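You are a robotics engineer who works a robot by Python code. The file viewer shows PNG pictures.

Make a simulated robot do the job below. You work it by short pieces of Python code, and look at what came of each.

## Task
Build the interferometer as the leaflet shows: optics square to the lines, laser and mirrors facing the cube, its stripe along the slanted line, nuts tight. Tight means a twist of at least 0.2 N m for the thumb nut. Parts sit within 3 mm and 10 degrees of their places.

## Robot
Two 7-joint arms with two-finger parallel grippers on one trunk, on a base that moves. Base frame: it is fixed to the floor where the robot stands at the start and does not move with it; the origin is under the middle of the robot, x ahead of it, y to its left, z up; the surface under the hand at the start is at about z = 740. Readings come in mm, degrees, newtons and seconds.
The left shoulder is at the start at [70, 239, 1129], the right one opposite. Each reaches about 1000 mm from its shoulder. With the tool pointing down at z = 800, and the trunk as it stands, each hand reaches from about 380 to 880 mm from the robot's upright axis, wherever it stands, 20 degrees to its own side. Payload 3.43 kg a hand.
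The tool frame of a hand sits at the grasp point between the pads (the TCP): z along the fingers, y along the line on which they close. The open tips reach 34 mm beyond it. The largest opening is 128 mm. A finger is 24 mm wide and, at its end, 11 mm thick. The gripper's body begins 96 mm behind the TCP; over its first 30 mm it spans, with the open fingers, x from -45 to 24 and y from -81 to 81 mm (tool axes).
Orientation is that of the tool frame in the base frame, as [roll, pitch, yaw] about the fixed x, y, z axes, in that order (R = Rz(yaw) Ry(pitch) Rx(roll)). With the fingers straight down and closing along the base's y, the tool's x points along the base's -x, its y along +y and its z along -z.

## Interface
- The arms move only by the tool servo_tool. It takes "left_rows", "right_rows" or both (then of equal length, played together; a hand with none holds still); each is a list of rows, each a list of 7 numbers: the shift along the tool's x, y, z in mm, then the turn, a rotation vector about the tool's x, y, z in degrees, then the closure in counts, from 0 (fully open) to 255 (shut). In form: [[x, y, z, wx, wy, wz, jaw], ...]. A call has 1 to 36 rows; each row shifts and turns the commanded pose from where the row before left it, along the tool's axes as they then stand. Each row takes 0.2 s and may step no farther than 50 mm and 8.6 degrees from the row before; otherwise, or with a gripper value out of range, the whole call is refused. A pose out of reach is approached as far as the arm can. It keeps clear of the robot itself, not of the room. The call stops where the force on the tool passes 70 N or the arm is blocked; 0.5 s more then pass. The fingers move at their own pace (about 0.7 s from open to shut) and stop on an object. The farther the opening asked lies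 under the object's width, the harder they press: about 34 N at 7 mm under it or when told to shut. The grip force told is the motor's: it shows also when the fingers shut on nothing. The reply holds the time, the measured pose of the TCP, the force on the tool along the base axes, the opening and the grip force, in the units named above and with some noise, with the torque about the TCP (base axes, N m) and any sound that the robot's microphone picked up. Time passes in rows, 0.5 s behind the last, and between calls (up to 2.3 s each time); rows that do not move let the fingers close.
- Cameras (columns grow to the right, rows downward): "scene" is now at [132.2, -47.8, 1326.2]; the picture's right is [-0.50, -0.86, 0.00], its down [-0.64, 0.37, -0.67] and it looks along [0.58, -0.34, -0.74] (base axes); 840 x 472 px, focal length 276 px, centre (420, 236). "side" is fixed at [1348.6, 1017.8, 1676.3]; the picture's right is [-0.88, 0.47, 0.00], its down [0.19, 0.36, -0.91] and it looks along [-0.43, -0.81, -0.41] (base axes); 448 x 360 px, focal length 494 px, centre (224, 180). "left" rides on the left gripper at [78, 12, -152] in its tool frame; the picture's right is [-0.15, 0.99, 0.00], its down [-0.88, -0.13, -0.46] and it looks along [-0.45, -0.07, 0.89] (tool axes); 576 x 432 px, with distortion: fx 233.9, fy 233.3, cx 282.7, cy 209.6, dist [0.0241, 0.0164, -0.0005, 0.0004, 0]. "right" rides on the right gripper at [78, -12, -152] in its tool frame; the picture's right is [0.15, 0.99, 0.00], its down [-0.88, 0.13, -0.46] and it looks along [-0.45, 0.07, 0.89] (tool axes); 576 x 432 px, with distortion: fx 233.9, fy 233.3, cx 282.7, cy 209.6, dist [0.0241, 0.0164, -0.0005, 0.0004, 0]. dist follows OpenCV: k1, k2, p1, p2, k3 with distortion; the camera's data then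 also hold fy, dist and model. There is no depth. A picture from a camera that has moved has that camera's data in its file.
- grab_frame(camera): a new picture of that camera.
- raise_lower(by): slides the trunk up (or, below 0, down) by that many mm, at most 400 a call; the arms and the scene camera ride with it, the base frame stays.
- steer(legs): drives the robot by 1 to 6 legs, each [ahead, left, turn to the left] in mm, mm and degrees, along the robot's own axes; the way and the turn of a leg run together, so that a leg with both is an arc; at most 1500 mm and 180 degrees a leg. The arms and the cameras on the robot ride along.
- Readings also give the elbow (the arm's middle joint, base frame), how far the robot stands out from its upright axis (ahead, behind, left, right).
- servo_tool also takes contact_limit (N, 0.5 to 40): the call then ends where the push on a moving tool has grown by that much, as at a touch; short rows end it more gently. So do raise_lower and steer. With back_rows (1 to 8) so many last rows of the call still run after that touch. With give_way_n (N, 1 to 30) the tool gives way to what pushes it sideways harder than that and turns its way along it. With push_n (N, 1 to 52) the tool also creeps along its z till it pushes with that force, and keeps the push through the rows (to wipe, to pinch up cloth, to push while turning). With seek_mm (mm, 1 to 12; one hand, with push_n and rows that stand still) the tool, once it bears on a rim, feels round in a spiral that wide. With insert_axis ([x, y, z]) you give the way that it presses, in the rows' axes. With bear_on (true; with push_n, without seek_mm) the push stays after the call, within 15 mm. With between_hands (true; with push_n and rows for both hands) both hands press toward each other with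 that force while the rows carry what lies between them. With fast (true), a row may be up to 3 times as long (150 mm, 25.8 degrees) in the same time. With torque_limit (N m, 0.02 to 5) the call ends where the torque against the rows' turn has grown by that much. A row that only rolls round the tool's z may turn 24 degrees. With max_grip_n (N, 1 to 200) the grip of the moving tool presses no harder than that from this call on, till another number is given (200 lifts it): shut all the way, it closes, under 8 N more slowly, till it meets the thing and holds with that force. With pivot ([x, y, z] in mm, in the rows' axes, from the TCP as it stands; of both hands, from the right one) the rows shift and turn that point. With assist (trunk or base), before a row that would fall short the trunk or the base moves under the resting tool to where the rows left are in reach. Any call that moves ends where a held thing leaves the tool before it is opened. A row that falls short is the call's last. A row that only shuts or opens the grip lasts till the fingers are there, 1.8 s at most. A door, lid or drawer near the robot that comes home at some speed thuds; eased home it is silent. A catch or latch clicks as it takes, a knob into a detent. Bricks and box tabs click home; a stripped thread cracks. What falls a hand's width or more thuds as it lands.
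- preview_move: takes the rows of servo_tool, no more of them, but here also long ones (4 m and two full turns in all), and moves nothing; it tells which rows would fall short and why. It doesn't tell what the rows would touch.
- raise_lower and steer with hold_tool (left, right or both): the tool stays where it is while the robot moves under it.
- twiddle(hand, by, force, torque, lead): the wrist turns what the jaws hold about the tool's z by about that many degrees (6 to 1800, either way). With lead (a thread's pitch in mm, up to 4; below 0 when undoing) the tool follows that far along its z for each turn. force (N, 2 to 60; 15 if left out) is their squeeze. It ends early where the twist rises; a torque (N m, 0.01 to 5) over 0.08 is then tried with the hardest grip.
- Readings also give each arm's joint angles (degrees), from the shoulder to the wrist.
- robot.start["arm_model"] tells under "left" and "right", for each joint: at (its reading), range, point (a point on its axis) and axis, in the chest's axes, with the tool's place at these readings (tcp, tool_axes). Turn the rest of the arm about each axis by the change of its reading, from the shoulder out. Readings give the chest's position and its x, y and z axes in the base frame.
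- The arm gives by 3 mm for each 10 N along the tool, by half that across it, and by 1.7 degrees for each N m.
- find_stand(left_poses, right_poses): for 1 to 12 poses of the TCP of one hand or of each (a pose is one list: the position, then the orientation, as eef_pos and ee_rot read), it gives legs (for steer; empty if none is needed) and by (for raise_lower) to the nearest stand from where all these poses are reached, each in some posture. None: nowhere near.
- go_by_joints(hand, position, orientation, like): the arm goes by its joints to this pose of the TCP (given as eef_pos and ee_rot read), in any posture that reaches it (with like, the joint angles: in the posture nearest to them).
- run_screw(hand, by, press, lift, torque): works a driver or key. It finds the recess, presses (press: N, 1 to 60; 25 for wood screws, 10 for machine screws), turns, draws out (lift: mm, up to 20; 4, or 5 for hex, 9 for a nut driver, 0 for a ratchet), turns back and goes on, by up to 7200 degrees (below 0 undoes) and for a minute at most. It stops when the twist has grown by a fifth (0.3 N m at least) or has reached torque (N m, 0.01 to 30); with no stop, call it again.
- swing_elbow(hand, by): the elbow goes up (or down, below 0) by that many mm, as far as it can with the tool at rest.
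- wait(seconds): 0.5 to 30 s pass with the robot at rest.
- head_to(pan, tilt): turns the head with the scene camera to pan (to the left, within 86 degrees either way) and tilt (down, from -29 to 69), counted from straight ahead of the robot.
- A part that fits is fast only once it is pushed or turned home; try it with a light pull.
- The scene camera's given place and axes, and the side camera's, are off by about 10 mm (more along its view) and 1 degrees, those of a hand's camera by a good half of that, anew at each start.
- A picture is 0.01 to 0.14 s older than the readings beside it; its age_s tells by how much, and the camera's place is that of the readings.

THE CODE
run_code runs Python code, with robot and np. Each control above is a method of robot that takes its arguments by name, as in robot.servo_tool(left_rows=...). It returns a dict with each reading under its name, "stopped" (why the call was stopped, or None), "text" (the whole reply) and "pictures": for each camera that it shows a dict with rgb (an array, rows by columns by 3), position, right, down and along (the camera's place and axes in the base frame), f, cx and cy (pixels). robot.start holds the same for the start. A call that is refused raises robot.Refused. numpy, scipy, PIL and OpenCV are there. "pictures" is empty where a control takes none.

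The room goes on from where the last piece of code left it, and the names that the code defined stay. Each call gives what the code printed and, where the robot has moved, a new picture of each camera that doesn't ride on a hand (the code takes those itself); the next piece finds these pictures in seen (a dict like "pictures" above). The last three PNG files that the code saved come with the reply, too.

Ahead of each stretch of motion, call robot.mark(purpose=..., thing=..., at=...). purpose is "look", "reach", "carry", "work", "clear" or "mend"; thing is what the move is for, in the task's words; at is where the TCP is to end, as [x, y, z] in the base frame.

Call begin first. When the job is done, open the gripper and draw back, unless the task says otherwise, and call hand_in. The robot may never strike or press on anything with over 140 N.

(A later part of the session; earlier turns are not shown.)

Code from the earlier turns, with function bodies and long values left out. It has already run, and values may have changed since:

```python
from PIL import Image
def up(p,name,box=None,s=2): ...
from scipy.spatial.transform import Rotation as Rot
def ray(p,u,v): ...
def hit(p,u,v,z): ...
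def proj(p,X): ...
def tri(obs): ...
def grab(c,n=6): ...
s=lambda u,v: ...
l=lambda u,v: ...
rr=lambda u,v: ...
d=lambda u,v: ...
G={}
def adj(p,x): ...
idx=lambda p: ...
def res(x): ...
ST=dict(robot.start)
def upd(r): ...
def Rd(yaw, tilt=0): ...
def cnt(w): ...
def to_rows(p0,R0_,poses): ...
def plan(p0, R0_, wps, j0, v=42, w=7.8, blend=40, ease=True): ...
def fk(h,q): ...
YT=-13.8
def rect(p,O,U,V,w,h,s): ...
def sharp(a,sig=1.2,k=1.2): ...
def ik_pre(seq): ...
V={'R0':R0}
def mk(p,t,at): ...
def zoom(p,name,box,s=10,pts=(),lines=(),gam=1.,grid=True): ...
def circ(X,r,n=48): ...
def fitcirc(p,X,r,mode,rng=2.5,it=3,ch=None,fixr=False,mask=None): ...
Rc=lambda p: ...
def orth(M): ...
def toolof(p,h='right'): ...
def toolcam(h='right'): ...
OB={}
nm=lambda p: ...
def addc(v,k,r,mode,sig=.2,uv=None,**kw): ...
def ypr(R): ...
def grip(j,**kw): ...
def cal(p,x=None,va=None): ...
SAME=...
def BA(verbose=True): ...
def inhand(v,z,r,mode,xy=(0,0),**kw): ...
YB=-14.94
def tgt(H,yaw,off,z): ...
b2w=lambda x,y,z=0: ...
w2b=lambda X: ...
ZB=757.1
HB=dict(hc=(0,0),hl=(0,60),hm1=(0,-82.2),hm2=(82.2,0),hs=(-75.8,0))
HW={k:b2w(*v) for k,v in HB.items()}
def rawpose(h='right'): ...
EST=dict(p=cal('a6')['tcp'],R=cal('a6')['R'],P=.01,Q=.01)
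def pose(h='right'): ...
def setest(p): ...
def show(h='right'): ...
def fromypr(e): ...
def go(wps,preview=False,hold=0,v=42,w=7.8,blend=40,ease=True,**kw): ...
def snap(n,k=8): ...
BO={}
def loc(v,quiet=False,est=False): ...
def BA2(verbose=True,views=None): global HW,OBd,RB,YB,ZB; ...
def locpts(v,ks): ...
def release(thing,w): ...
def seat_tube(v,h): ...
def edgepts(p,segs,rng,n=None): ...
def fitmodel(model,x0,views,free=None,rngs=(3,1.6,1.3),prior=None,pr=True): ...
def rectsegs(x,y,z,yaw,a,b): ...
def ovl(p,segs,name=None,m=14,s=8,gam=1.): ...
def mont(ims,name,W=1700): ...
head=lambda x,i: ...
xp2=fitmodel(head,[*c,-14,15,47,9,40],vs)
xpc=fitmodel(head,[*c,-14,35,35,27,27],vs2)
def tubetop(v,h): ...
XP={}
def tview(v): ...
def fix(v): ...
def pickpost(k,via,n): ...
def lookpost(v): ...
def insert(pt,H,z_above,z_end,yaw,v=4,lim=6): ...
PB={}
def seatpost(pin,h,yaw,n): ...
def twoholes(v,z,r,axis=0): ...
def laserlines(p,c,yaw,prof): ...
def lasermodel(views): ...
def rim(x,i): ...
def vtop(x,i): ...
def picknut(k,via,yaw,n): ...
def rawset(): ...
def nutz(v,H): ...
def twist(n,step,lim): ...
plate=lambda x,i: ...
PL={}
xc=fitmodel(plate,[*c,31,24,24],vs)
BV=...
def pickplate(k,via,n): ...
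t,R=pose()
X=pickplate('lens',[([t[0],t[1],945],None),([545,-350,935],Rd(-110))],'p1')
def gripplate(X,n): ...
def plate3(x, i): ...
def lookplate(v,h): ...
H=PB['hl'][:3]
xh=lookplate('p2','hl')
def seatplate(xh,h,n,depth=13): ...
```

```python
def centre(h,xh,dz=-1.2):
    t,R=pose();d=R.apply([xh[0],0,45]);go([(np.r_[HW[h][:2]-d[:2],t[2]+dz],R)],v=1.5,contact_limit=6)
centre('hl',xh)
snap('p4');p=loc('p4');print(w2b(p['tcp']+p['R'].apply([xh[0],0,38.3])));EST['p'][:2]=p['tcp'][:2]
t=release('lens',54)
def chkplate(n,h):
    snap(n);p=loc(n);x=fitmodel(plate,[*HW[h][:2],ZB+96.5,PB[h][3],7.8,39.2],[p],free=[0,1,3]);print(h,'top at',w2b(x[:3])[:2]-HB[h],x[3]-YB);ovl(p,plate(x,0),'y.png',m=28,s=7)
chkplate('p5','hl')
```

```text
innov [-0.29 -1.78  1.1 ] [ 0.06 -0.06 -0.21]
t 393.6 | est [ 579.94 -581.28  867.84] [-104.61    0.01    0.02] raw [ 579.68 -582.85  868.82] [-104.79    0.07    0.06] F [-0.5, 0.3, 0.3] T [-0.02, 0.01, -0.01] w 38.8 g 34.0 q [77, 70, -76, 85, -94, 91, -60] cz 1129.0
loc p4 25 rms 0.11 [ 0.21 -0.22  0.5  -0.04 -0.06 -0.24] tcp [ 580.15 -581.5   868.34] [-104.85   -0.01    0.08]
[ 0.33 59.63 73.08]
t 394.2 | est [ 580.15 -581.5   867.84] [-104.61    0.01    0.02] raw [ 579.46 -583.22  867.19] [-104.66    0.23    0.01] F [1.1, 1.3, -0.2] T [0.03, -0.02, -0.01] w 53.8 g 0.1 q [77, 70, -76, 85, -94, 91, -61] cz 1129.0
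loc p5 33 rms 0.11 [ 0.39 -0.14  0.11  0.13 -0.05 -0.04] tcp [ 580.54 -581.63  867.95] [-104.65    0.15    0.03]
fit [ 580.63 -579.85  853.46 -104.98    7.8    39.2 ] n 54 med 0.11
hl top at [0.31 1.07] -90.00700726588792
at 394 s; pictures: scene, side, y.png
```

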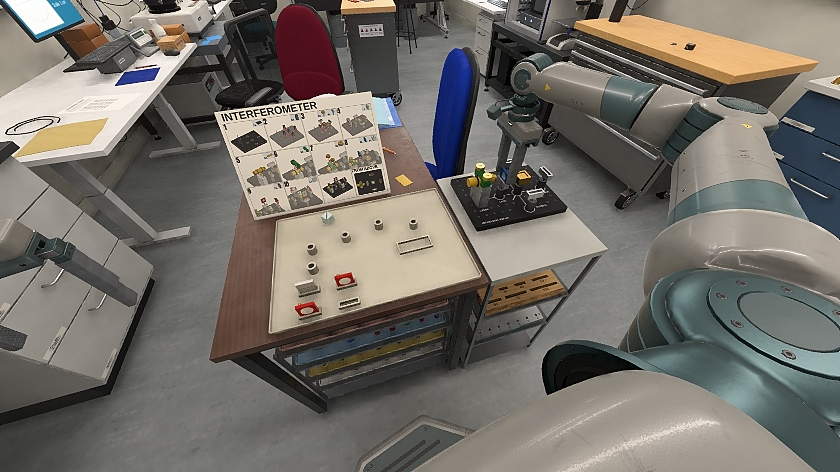

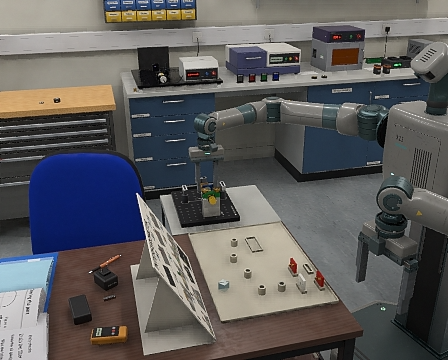

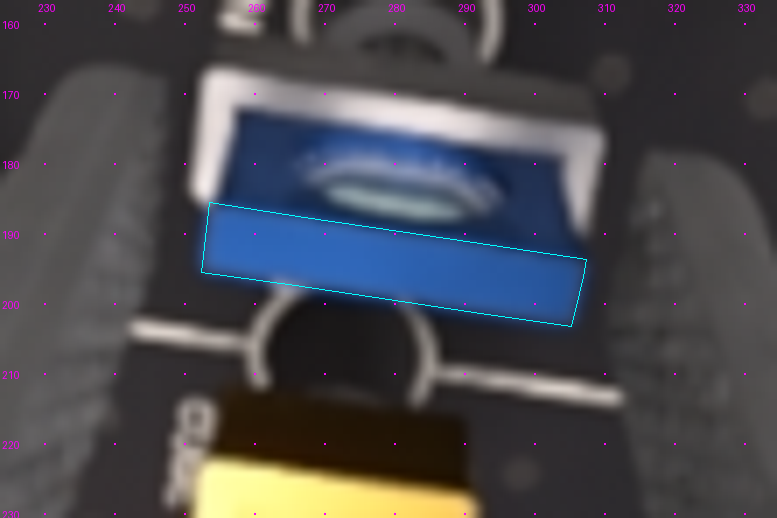

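```python
t,R=pose();X=xc.copy();X[3]-=90;X[4:]=24.3
mk('reach','cube',[X[0],X[1],789])
go([([t[0],t[1],940],None),([630,-440,935],Rd(-95)),([X[0],X[1],870],Rd(X[3]),cnt(42)),([X[0],X[1],813],None)],hold=1,blend=25)
p=snap('q1');X=fitmodel(plate,X,[p],free=[0,1,3],rngs=(4,2.5,1.6,1.3));ovl(p,plate(X,0),'y.png',m=30,s=6)
assert np.abs(X[:2]-xc[:2]).max()<3 and abs(X[3]+90-xc[3])<1.5
go([([X[0],X[1],806],Rd(X[3])),([X[0],X[1],789],None)],v=15,blend=3)
snap('q1b');grip(255);snap('q1g');assert 22<ST['right_grip_width']<26
H=PB['hc'][:3];mk('carry','cube',[H[0],H[1],868])
go([([X[0],X[1],860],None),([650,-420,950],Rd(-95)),([H[0],H[1],950],Rd(PB['hc'][3]-90)),([H[0],H[1],880],None)],hold=2,blend=25)
p=fix('q2');tc=tview('q2')
xh=fitmodel(plate,[0,0,23.8,0,24.3,24.3],[tc],free=[0,1,3]);fitmodel(plate,xh,[tc],free=[0,1,3,4,5])
s=fitmodel(lambda x,i:head(x,i)[:4],PB['hc'],[p],free=[0,1],prior=np.ones(8)*.7,rngs=(1.6,1.3));print(s[:3]-H)
L=[proj(tc,np.linspace(a,b,3)) for a,b in plate(xh,0)]+[proj(p,np.linspace(a,b,3)) for a,b in head(PB['hc'],0)]
mont([Image.fromarray(p['rgb']).resize((1008,756),Image.BICUBIC),zoom(tc,None,(240,135,325,215),9,lines=L,gam=.7)],'z.png',1900)
```

```text
innov [-0.95 -0.38  2.1 ] [ 0.1  -0.14  0.03]
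t 398.9 | est [767.87 -91.39 814.25] [-63.29   0.01   0.04] raw [767.49 -91.54 815.1 ] [-63.27   0.03   0.17] F [0.7, 0.1, 0.9] T [-0.03, 0.03, 0.01] w 41.9 g 0.1 q [80, 11, -81, 54, -101, 89, -74] cz 1131.1
fit [768.18 -90.73 765.27 -62.57  24.3   24.3 ] n 55 med 0.10
innov [-0.15 -0.26  1.53] [ 0.23  0.03 -0.18]
t 400.0 | est [768.12 -90.83 789.6 ] [-62.6    0.04   0.01] raw [768.03 -90.99 790.53] [-62.75   0.21   0.08] F [-0.7, 0.2, -0.4] T [0.02, 0.01, 0.0] w 41.9 g 0.0 q [78, 11, -82, 53, -102, 87, -75] cz 1131.1
t 400.6 | est [768.12 -90.83 789.6 ] [-62.6    0.04   0.01] raw [768.58 -91.49 790.78] [-62.65   0.01  -0.  ] F [0.1, -0.7, 0.6] T [-0.01, -0.03, -0.04] w 24.0 g 33.7 q [78, 11, -82, 53, -102, 87, -75] cz 1131.1
innov [-1.83 -2.26 -0.94] [ 0.01 -0.16  0.02]
t 405.9 | est [ 563.05 -640.18  879.4 ] [-105.2     0.01    0.04] raw [ 562.39 -641.    879.06] [-105.18    0.06    0.15] F [0.5, 1.2, -0.5] T [0.0, 0.01, -0.01] w 24.0 g 34.0 q [79, 73, -77, 80, -93, 91, -68] cz 1129.6
loc q2 30 rms 0.11 [ 1.19  0.9  -0.42 -0.13 -0.06  0.01] tcp [ 564.25 -639.27  878.98] [-105.19   -0.1     0.13]
fit [ 0.17  0.01 23.8  -0.39 24.3  24.3 ] n 64 med 0.27
fit [-0.03  0.03 23.8   0.4  25.13 24.05] n 64 med 0.10
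fit [ 564.34 -638.89  826.09  -15.2    36.41   36.38   25.7    25.59] n 61 med 0.13
[ 0.12 -0.16  0.  ]
at 406 s; pictures: scene, side, y.png, z.png
```

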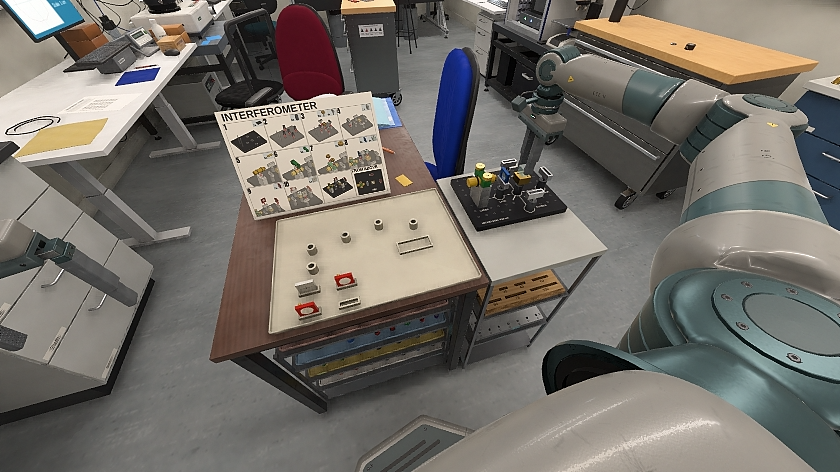

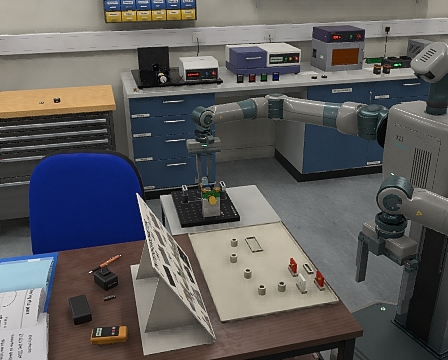

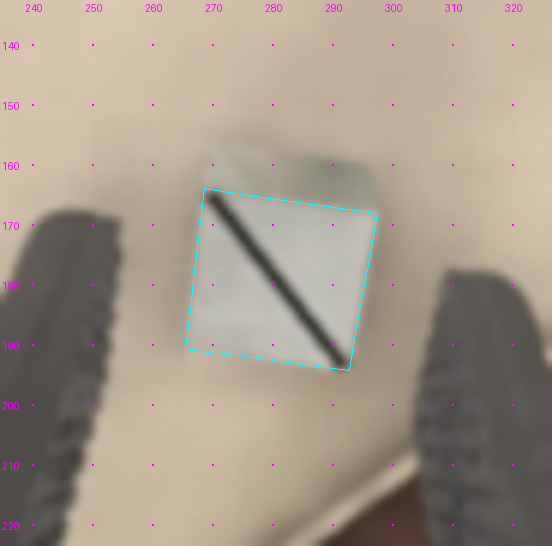

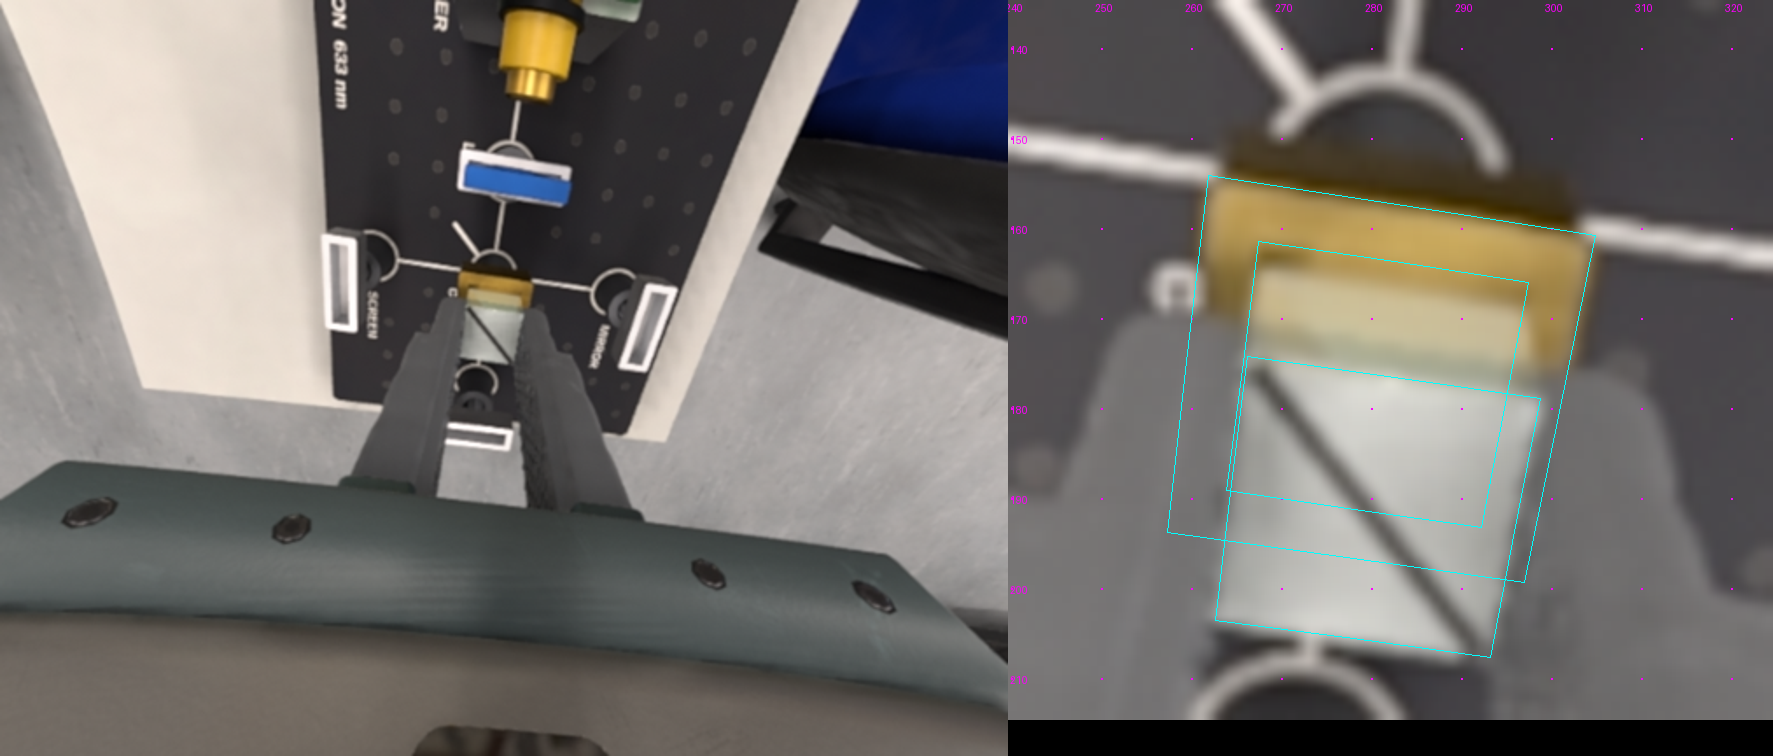

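```python
insert([-.2,0,48.3],H,H[2]+2.5,H[2]-8.5,PB['hc'][3]-90,v=2,lim=4)
snap('q3');p=loc('q3');BO.pop('q3',None);tc=tview('q3');fitmodel(plate,xh,[tc],free=[0,1,3,4,5])
b=p['tcp']+p['R'].apply([-.2,0,48.3]);print(b-H,w2b(b)+[0,0,12]);EST['p'][:2]=p['tcp'][:2]
mont([zoom(tc,None,(240,145,325,215),9,gam=.7),zoom(grab('scene',6),None,(460,140,570,220),8)],'z.png',1900)
x=fitmodel(plate,[*HW['hl'][:2],ZB+96,YB-90,7.8,39.2],[cal('p5'),cal('q2'),cal('q3')]);print('lens',w2b(x[:3]))
```

```text
innov [-1.57 -0.02 -0.  ] [ 0.37 -0.15  0.06]
t 407.9 | est [ 564.12 -638.54  871.08] [-105.19    0.07    0.01] raw [ 562.7  -638.56  871.08] [-105.15    0.39    0.05] F [-0.2, -0.7, 0.7] T [-0.04, 0.0, 0.02] w 24.0 g 33.9 q [78, 73, -77, 80, -93, 90, -68] cz 1129.5
  >> stopped in row 8 (right hand): the force on the tool changed by as much as was asked; the commanded pose now lies on the row's line, as far along as the tool got
loc q3 30 rms 0.10 [ 0.27  0.97  0.08  0.14 -0.26 -0.01] tcp [ 564.39 -637.57  871.17] [-105.2     0.27    0.22]
fit [-0.02 -0.   23.8   0.36 25.02 24.05] n 64 med 0.10
[ 0.35  1.14 -3.23] [-0.28  1.13 77.9 ]
fit [ 579.58 -581.23  848.74 -105.03    9.06   42.68] n 142 med 0.22
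lens [-0.34 59.46 91.77]
at 408 s; pictures: scene, side, z.png
```

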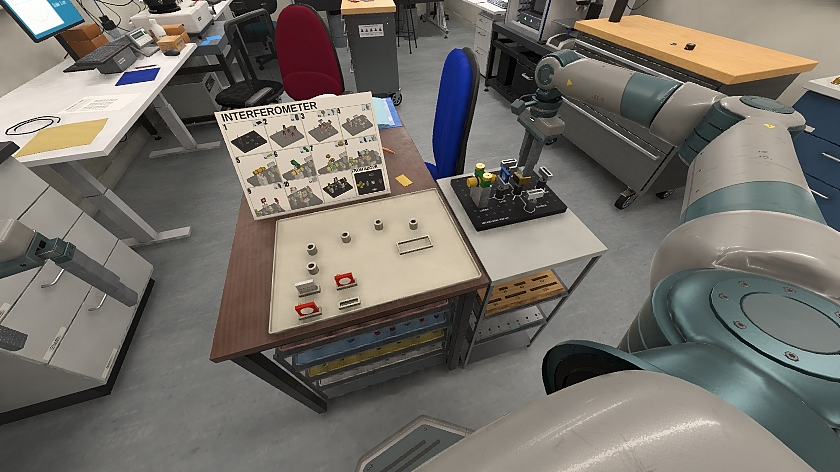

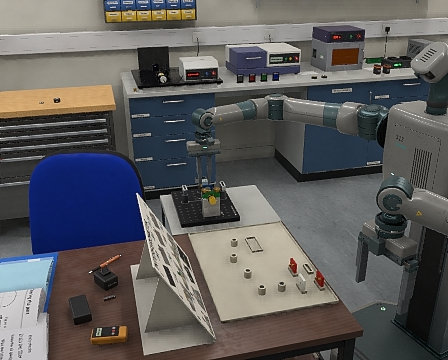

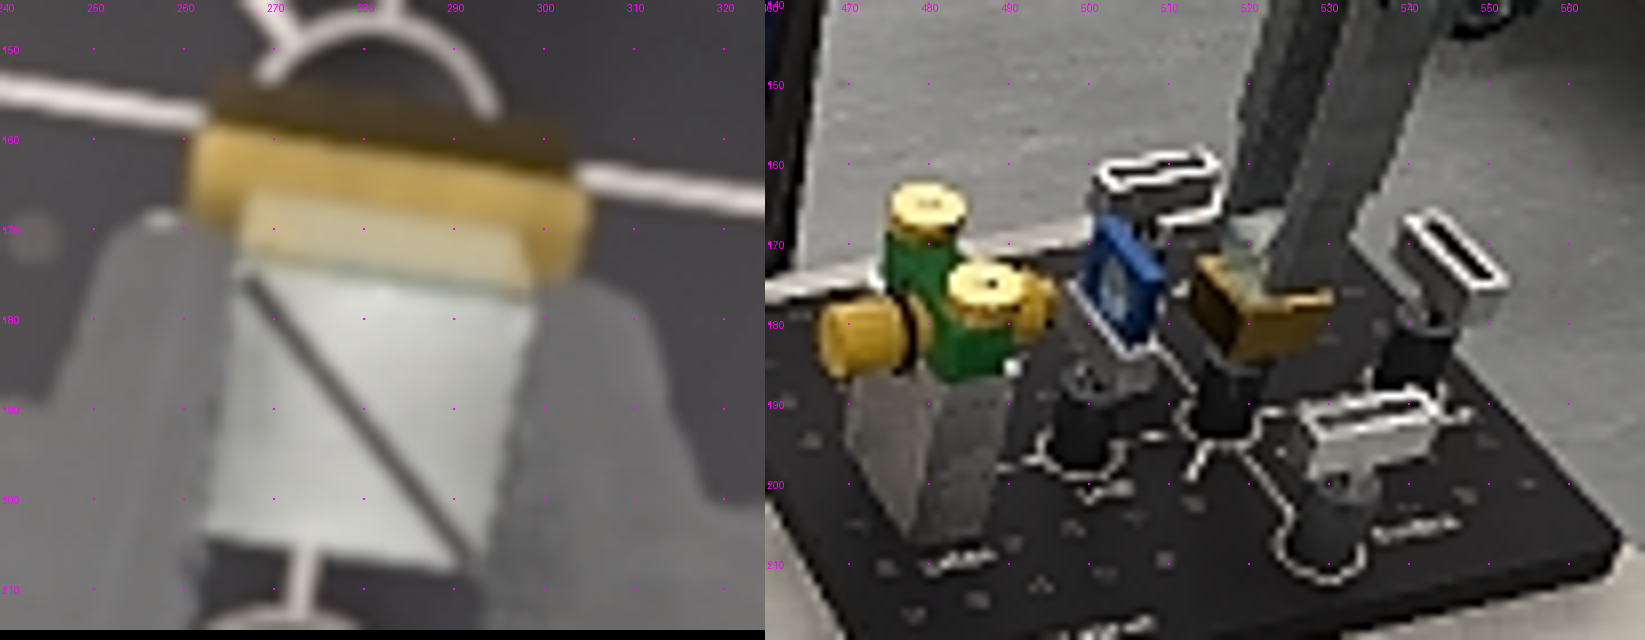

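```python
ims=[]
for v,x0 in[('b1',xpc),('a1',xpc),('k3',PB['hc']),('n5',PB['hc'])]:
    q=cal(v);S=rectsegs(*x0[:4],26,26)
    for d in(4,6):S+=rectsegs(x0[0],x0[1],x0[2]-d,x0[3],26,26)
    ims.append(ovl(q,S,m=6,s=10,gam=.7))
mont(ims,'z.png',1900)
ims=[]
x=np.array([*HW['hl'][:2],ZB+96,YB-90,7.8,39.2])
for v in('p5','q2','q3'):
    q=cal(v);y=fitmodel(lambda x,i:[plate(x,i)[k] for k in(0,2)],x,[q],free=[1,4],rngs=(3,2,1.3));print(w2b(y[:3]));ims.append(ovl(q,plate(y,0),m=12,s=7))
mont(ims,'z2.png',1900)
```

```text
fit [ 580.05 -579.92  852.96 -104.97    7.79   39.2 ] n 44 med 0.07
[-0.23 60.84 96.  ]
fit [ 580.05 -580.37  852.96 -104.97   10.45   39.2 ] n 44 med 0.12
[-0.11 60.41 96.  ]
fit [ 580.05 -580.8   852.96 -104.97    9.13   39.2 ] n 27 med 0.06
[ 0.   59.99 96.  ]
at 408 s; pictures: z.png, z2.png
```

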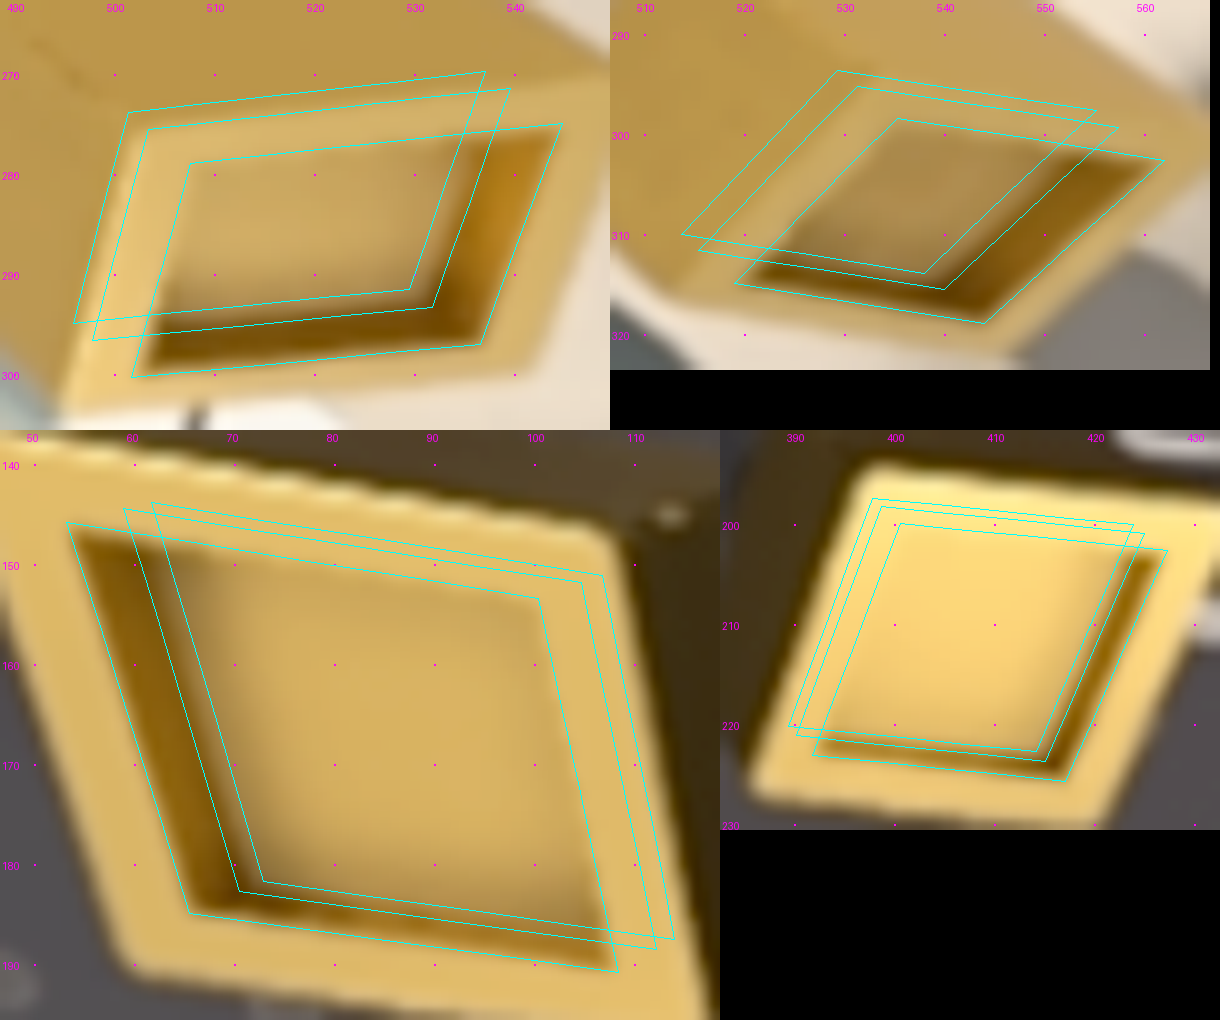

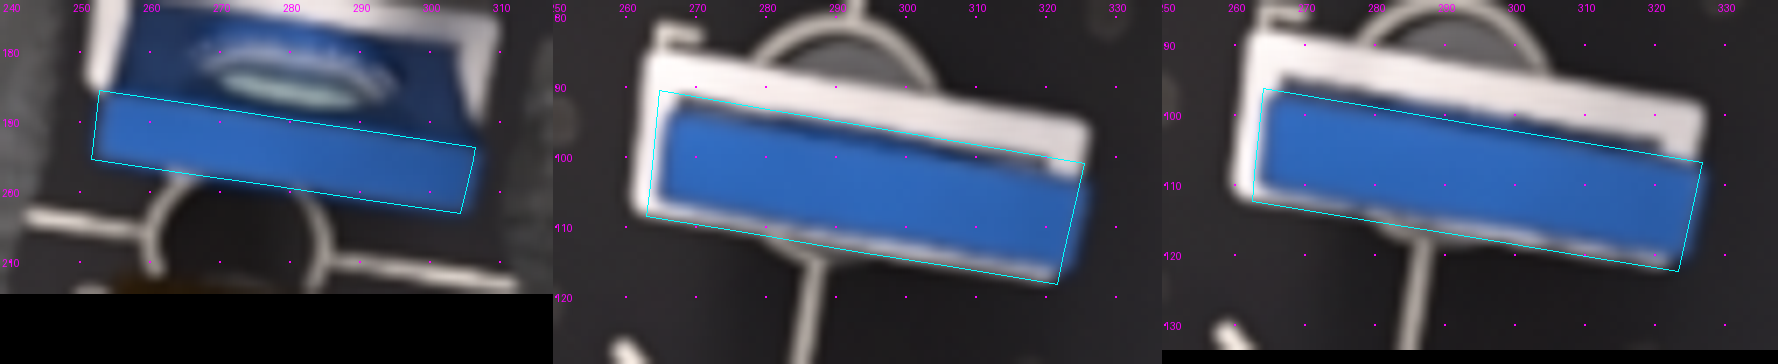

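```python
t=release('cube',40);snap('q4');p=loc('q4')
x=fitmodel(plate,[*HW['hc'][:2],ZB+88.7,YB,24.5,24.5],[p],free=[0,1,3,4,5]);print('cube',w2b(x[:3]),x[3]-YB)
X=pickplate('m1',[([t[0],t[1],940],None),([555,-430,935],Rd(-85))],'r1')
assert np.abs(X[:2]-PL['m1'][:2]).max()<3
gripplate(X,'r1')
H=PB['hm2'][:3];mk('carry','mirror',[H[0],H[1],869])
go([([X[0],X[1],880],None),([590,-380,960],None),([H[0],H[1],960],Rd(PB['hm2'][3]-.3)),([H[0],H[1],886.5],None)],hold=2,blend=25)
xh=lookplate('r2','hm2')
```

```text
t 408.5 | est [ 564.39 -637.57  871.08] [-105.19    0.07    0.01] raw [ 562.82 -638.87  870.49] [-105.12    0.44   -0.05] F [-0.1, -1.3, 0.1] T [0.02, 0.01, 0.02] w 39.6 g 0.1 q [78, 73, -77, 80, -93, 90, -68] cz 1129.5
loc q4 26 rms 0.11 [ 0.33 -0.25 -0.41  0.23 -0.1  -0.  ] tcp [ 564.72 -637.83  870.67] [-105.2     0.31    0.04]
fit [ 564.12 -638.66  845.66  -15.44   24.81   25.22] n 66 med 0.09
cube [-0.44 -0.01 88.7 ] -0.4677970827006366
innov [ 1.23 -0.46  3.05] [0.13 0.03 0.01]
t 413.6 | est [533.25 -59.32 831.81] [-13.8    0.01   0.03] raw [533.76 -59.51 833.05] [-13.79   0.06   0.12] F [-0.7, 0.0, 0.2] T [0.03, -0.04, 0.02] w 55.8 g 0.2 q [78, 25, -84, 110, -99, 94, -81] cz 1128.9
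fit [531.79 -59.18 784.7  -13.5    7.9   39.8 ] n 47 med 0.23
innov [0.49 0.3  1.46] [ 0.18 -0.06  0.07]
t 414.7 | est [531.99 -59.07 801.57] [-13.79  -0.     0.04] raw [532.28 -58.89 802.46] [-13.73  -0.01   0.19] F [-0.9, -0.3, -1.0] T [0.03, 0.0, -0.01] w 55.8 g 0.1 q [75, 25, -86, 110, -103, 92, -81] cz 1128.9
t 415.3 | est [531.99 -59.07 801.57] [-13.79  -0.     0.04] raw [532.6  -58.8  802.37] [-13.72   0.04   0.13] F [0.6, 0.3, 0.5] T [-0.02, 0.01, 0.01] w 38.7 g 34.1 q [75, 25, -86, 109, -103, 92, -82] cz 1128.9
innov [-2.7   0.34 -2.88] [-0.    0.06  0.17]
t 420.7 | est [ 640.4  -659.05  883.73] [-15.15   0.01  -0.  ] raw [ 640.3  -659.03  883.62] [-15.02   0.06  -0.02] F [0.6, 0.3, 0.0] T [0.0, -0.01, -0.01] w 38.7 g 34.3 q [82, 61, -76, 57, -96, 93, -169] cz 1131.1
loc r2 40 rms 0.09 [-0.38 -0.83  0.33  0.08 -0.09  0.16] tcp [ 640.03 -659.88  884.06] [-14.99  -0.05   0.09]
fit [-1.69 -0.77 16.3  -0.09  8.   40.    0.   44.  ] n 77 med 0.31
fit [-1.6   0.46 16.3   0.06  8.   40.   -0.67 44.  ] n 78 med 0.16
fit [ 643.12 -659.41  821.88  -14.89   16.49   48.44    8.35   40.22] n 48 med 0.10
slot shift [-0.12 -0.    0.  ]
at 421 s; pictures: scene, side, y.png, z.png
```

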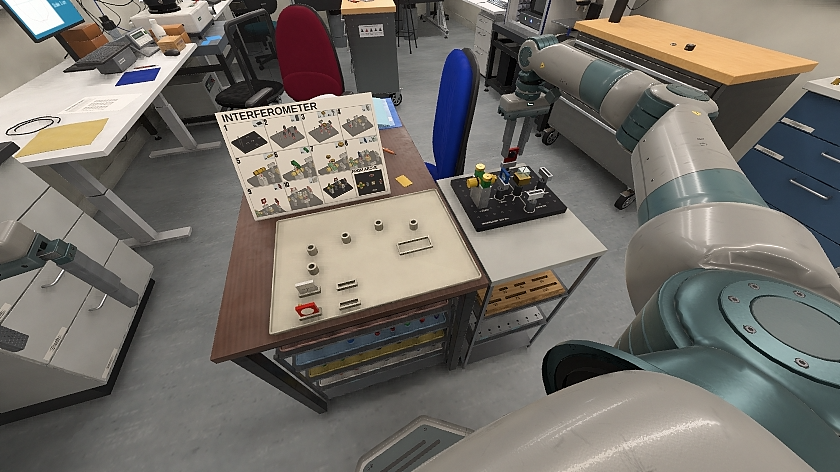

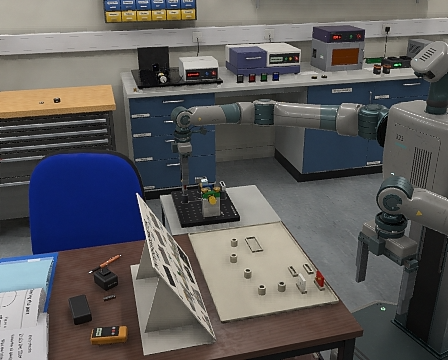

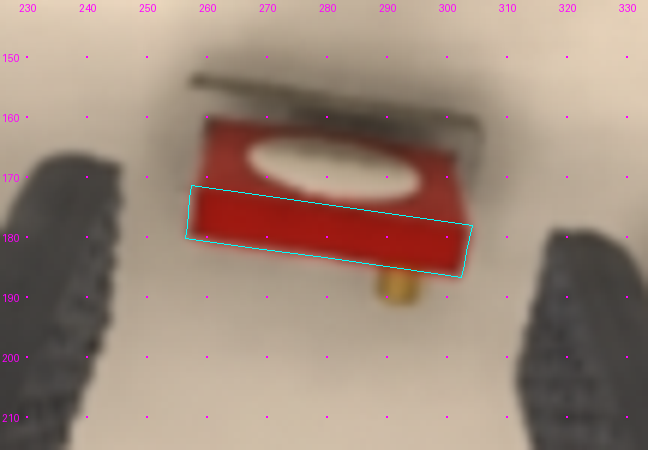

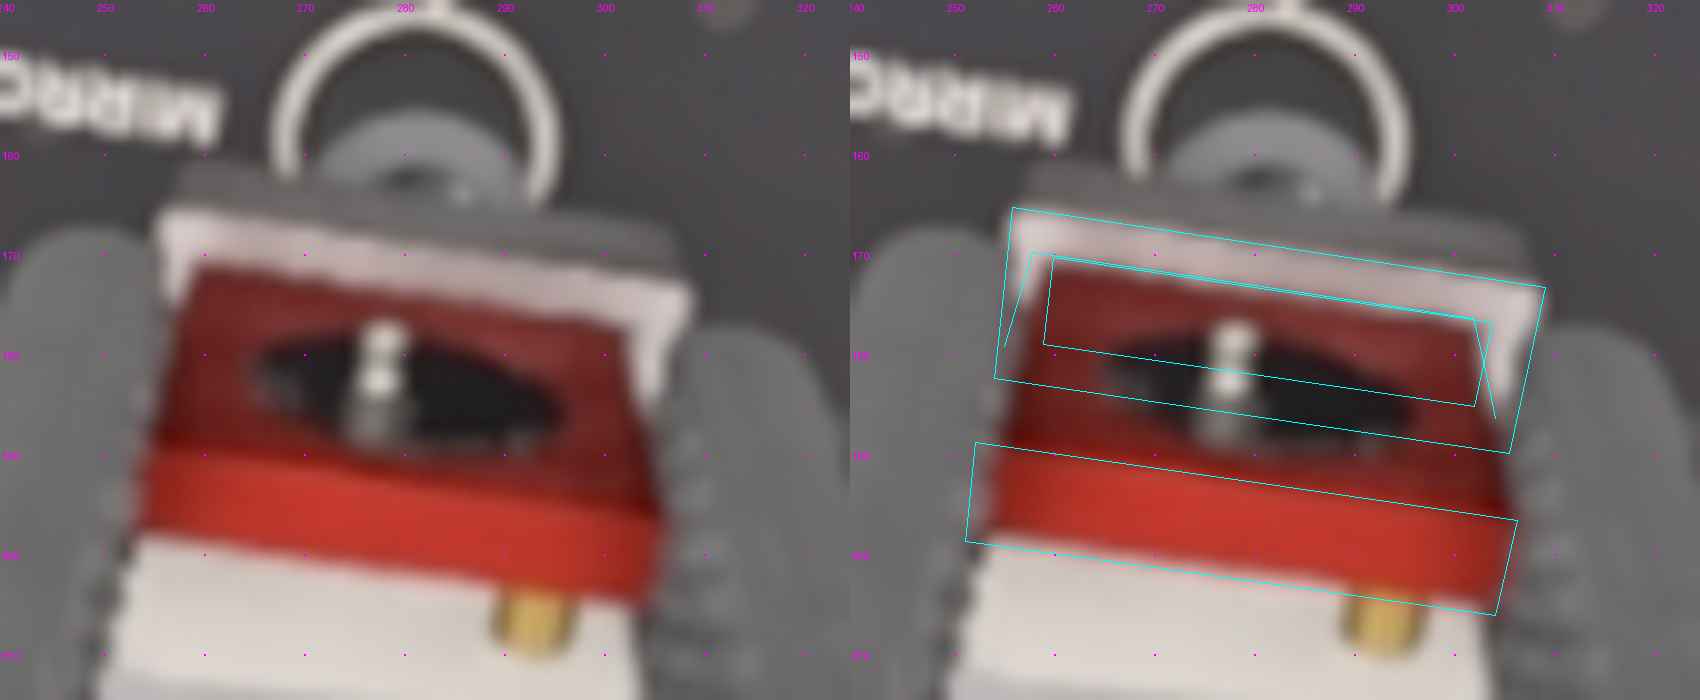

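```python
SK=dict(s1=XP['p1'][:2],s2=XP['p2'][:2],s3=XP['p3'][:2],s4=XP['p4'][:2],sc=xpc[:2])
zs=tri([(cal('k1'),452/1.75-.5,150/1.75-.5),(cal('l1'),591/1.75-.5,479/1.75-.5),(cal('k2'),873/1.75-.5,297/1.75-.5)]);print(zs)
for k in SK:G[k]=np.r_[SK[k],zs[0][2]]
SAME.append(list(SK))
def addstands(v,ks=SK):
    p=cal(v);o=[]
    for k in ks:
        u=proj(p,G[k])[0]
        if not(15<u[0]<561 and 15<u[1]<250+u[0]*.11):continue
        X,r,e,uv=fitcirc(p,G[k],6.7,1,rng=3.5)
        if abs(r-6.7)<.45 and e<.13 and np.linalg.norm(X-G[k])<4:OB[v,k]=(*uv,.2);o.append(k)
    return o
for v,ks in dict(k1=SK,k1b=SK,k2=SK,k3=SK,l1=SK,l1g=SK,l2=SK,m1=SK,n1=SK,n1b=SK,n2=SK,n4=SK,n5=SK,o1=SK,o1b=SK,o2=SK,q1=SK,q1b=SK,q1g=SK,r1=SK,r1b=SK,r1g=SK,p1=SK,p1g=SK).items():print(v,addstands(v,ks),end='; ')
for k in SK:
    G[k],e=tri([(cal(v),*o[:2]) for (v,a),o in OB.items() if a==k]);print(k,G[k],np.round(np.median(e),2))
for v in('r1b','r1g','r2'):fitmodel(lambda x,i:plate3(x,i)[:2],[-1,0,16.3,0,7.6,39,0,44],[tview(v)],free=[0,3,4])
for v in('r1','r1b','r1g','q1g'):
    p=cal(v);print(v,[(k,proj(p,G[k])[0]-o[:2]) for (a,k),o in OB.items() if a==v])
up(V['r1g'],'r.png',s=2)
```

```text
(array([ 668.24, -208.3 ,  763.79]), [0.65, 0.73, 0.16])
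k1 ['s3', 's4']; k1b ['s4']; k2 ['s3', 's4']; k3 ['s4']; l1 ['s3', 's4']; l1g ['s4']; l2 ['s3', 's4']; m1 []; n1 ['s1', 's3', 'sc']; n1b ['s1', 'sc']; n2 ['s4']; n4 ['s4']; n5 ['s4']; o1 ['s2', 'sc']; o1b ['s2', 'sc']; o2 ['s3', 's4']; q1 ['s3', 'sc']; q1b ['s3', 'sc']; q1g ['s3', 'sc']; r1 ['s2']; r1b []; r1g []; p1 []; p1g []; s1 [615.73  -2.19 763.36] 0.49
s2 [678.34 -17.55 762.76] 0.27
s3 [ 668.57 -208.28  763.71] 0.31
s4 [ 618.46 -294.71  763.64] 0.32
sc [ 671.85 -110.37  763.64] 0.33
fit [-1.32  0.   16.3   0.06  7.04 39.    0.   44.  ] n 43 med 0.10
fit [-1.2   0.   16.3   0.04  7.64 39.    0.   44.  ] n 40 med 0.09
fit [-1.4   0.   16.3   0.08  7.45 39.    0.   44.  ] n 48 med 0.10
r1 [('s2', array([-0.02,  0.01]))]
r1b []
r1g []
q1g [('s3', array([-0.36, -0.24])), ('sc', array([-0.54, -0.75]))]
at 421 s; pictures: r.png
```

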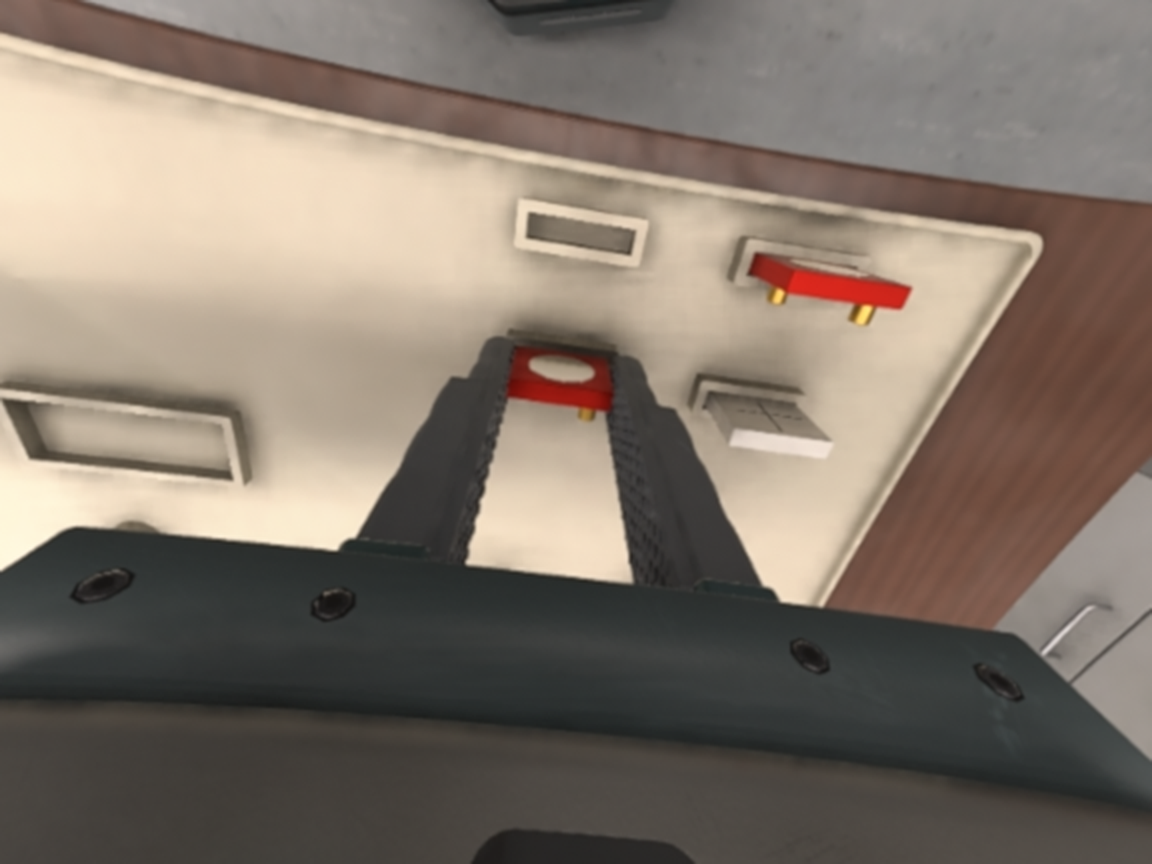

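```python
def seatplate(x0,zb,h,n,depth=15,dy=0):
    H=PB[h][:3];t,R=pose()
    insert([x0,0,zb],H,min(H[2]+2.5,t[2]-zb+.3),H[2]-depth,PB[h][3]+dy,v=2.2,lim=4)
    snap(n);p=loc(n);BO.pop(n,None);tc=tview(n);fitmodel(lambda x,i:plate3(x,i)[:2],[x0,0,16.3,0,7.6,39,0,44],[tc],free=[0,3,4])
    b=p['tcp']+p['R'].apply([x0,0,zb]);print('bottom rel slot',p['R'].inv().apply(b-H),'centre',w2b(b)+[0,0,22]-[*HB[h],0])
    EST['p'][:2]=p['tcp'][:2]
    mont([zoom(tc,None,(240,145,325,215),9,gam=.7),zoom(grab('scene',6),None,(460,130,570,220),8)],'z.png',1900);return (H-b)[2]
seatplate(-1.9,61.3,'hm2','r3')
```

```text
innov [ 0.62 -0.58  0.74] [-0.04 -0.01 -0.09]
t 423.3 | est [ 641.23 -658.95  868.26] [-14.9   -0.    -0.01] raw [ 641.78 -659.47  868.92] [-14.98  -0.02  -0.04] F [0.7, -0.4, -0.2] T [0.03, 0.0, 0.02] w 38.7 g 34.3 q [80, 61, -76, 57, -96, 91, -169] cz 1131.1
loc r3 36 rms 0.10 [-0.15  0.05  0.46  0.06 -0.07 -0.08] tcp [ 641.08 -658.9   868.64] [-14.98  -0.06   0.07]
fit [-1.39  0.   16.3   0.    7.47 39.    0.   44.  ] n 48 med 0.09
bottom rel slot [ 0.03  0.02 14.54] centre [-1.1   0.39 72.38]
at 423 s; pictures: scene, side, z.png
```

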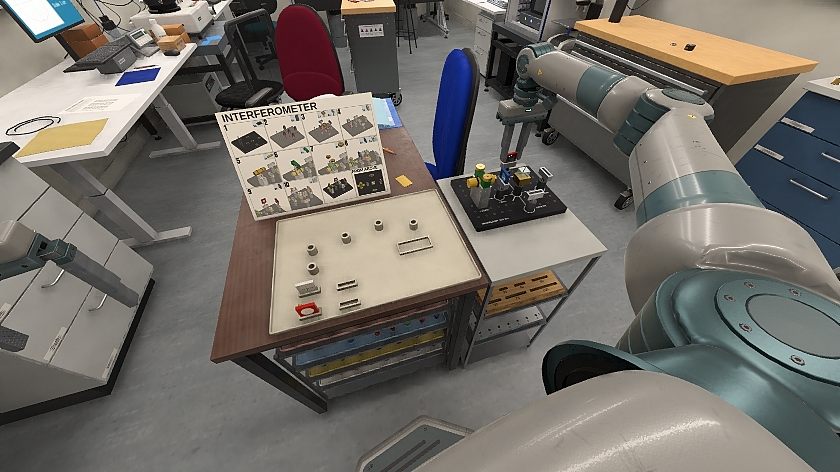

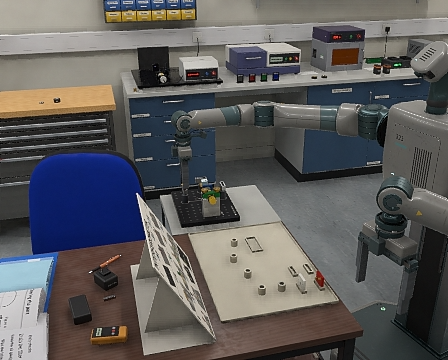

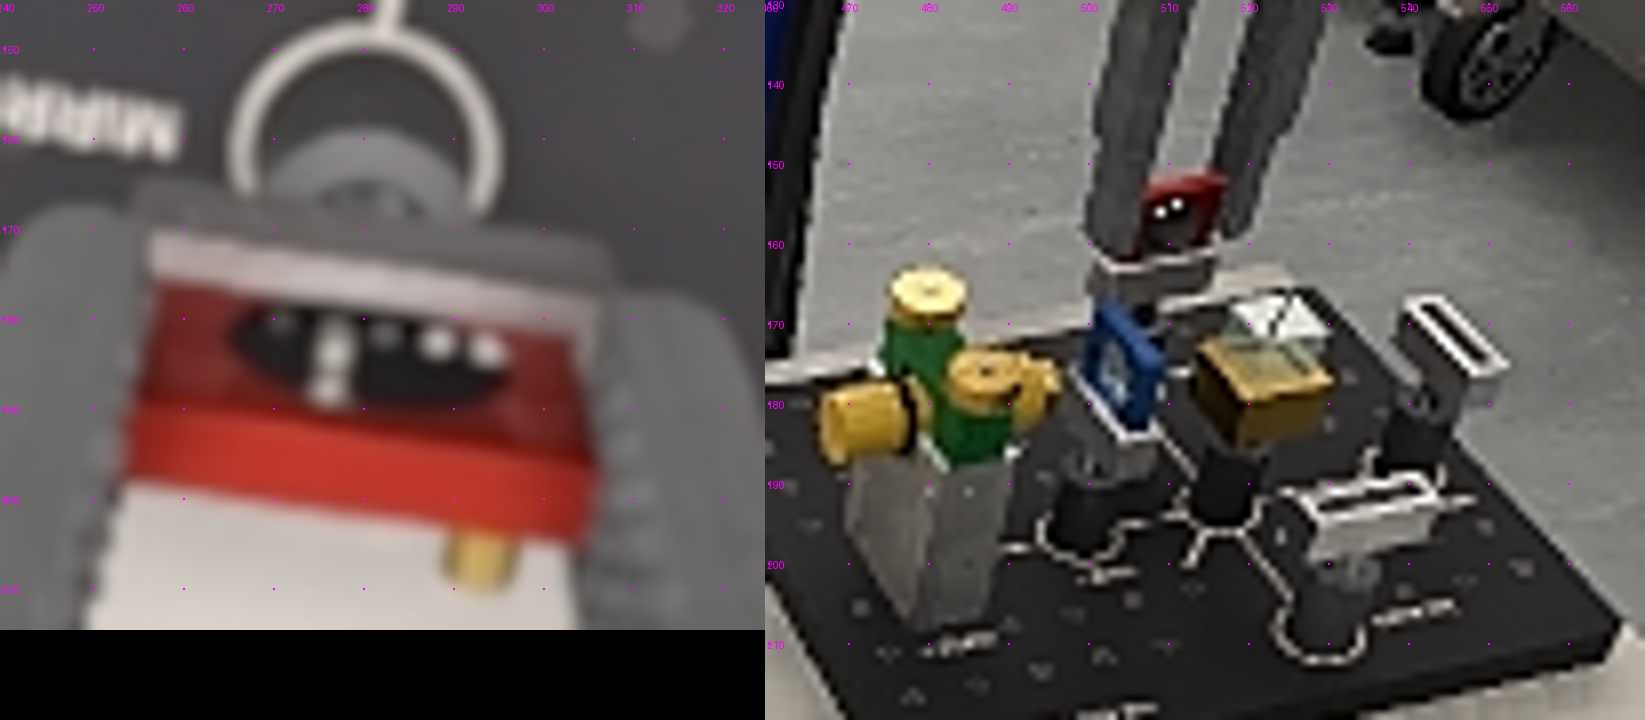

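```python
t,R=pose();d=R.apply([-1.9,0,45]);go([(np.r_[HW['hm2'][:2]-d[:2],t[2]-3],R)],v=1.2,contact_limit=3.5)
snap('r4');p=loc('r4');print(w2b(p['tcp']+p['R'].apply([-1.9,0,39.3])));EST['p'][:2]=p['tcp'][:2]
fitmodel(lambda x,i:plate3(x,i)[:2],[-1.4,0,16.3,0,7.6,39,0,44],[tview('r4')],free=[0,3,4])
ims=[]
for v,x0 in[('e1',xp2),('e1g',xp2),('f1',XP['p1'])]:
    q=cal(v);x0=fitmodel(head,x0,[q],free=[0,1,3],pr=False);S=[]
    for d in(0,10,14):S+=rectsegs(x0[0],x0[1],x0[2]-d,x0[3],9.4,41.4)
    ims.append(ovl(q,S,m=8,s=9))
mont(ims,'z.png',1900)
```

```text
innov [ 0.69 -0.01  0.24] [ 0.03  0.09 -0.06]
t 425.0 | est [ 641.31 -658.99  867.76] [-14.91   0.01  -0.01] raw [ 641.93 -659.    867.97] [-14.97   0.09  -0.01] F [0.4, 0.3, 1.6] T [0.07, 0.01, 0.02] w 38.7 g 34.1 q [80, 60, -76, 56, -96, 91, -169] cz 1131.0
  >> stopped in row 5 (right hand): the force on the tool changed by as much as was asked; the commanded pose now lies on the row's line, as far along as the tool got
loc r4 35 rms 0.09 [ 0.72 -0.42  0.56  0.11 -0.1  -0.06] tcp [ 642.04 -659.41  868.32] [-14.97  -0.05   0.12]
[82.13  0.15 72.06]
fit [-1.38  0.   16.3   0.09  7.46 39.    0.   44.  ] n 48 med 0.10
at 425 s; pictures: scene, side, z.png
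```

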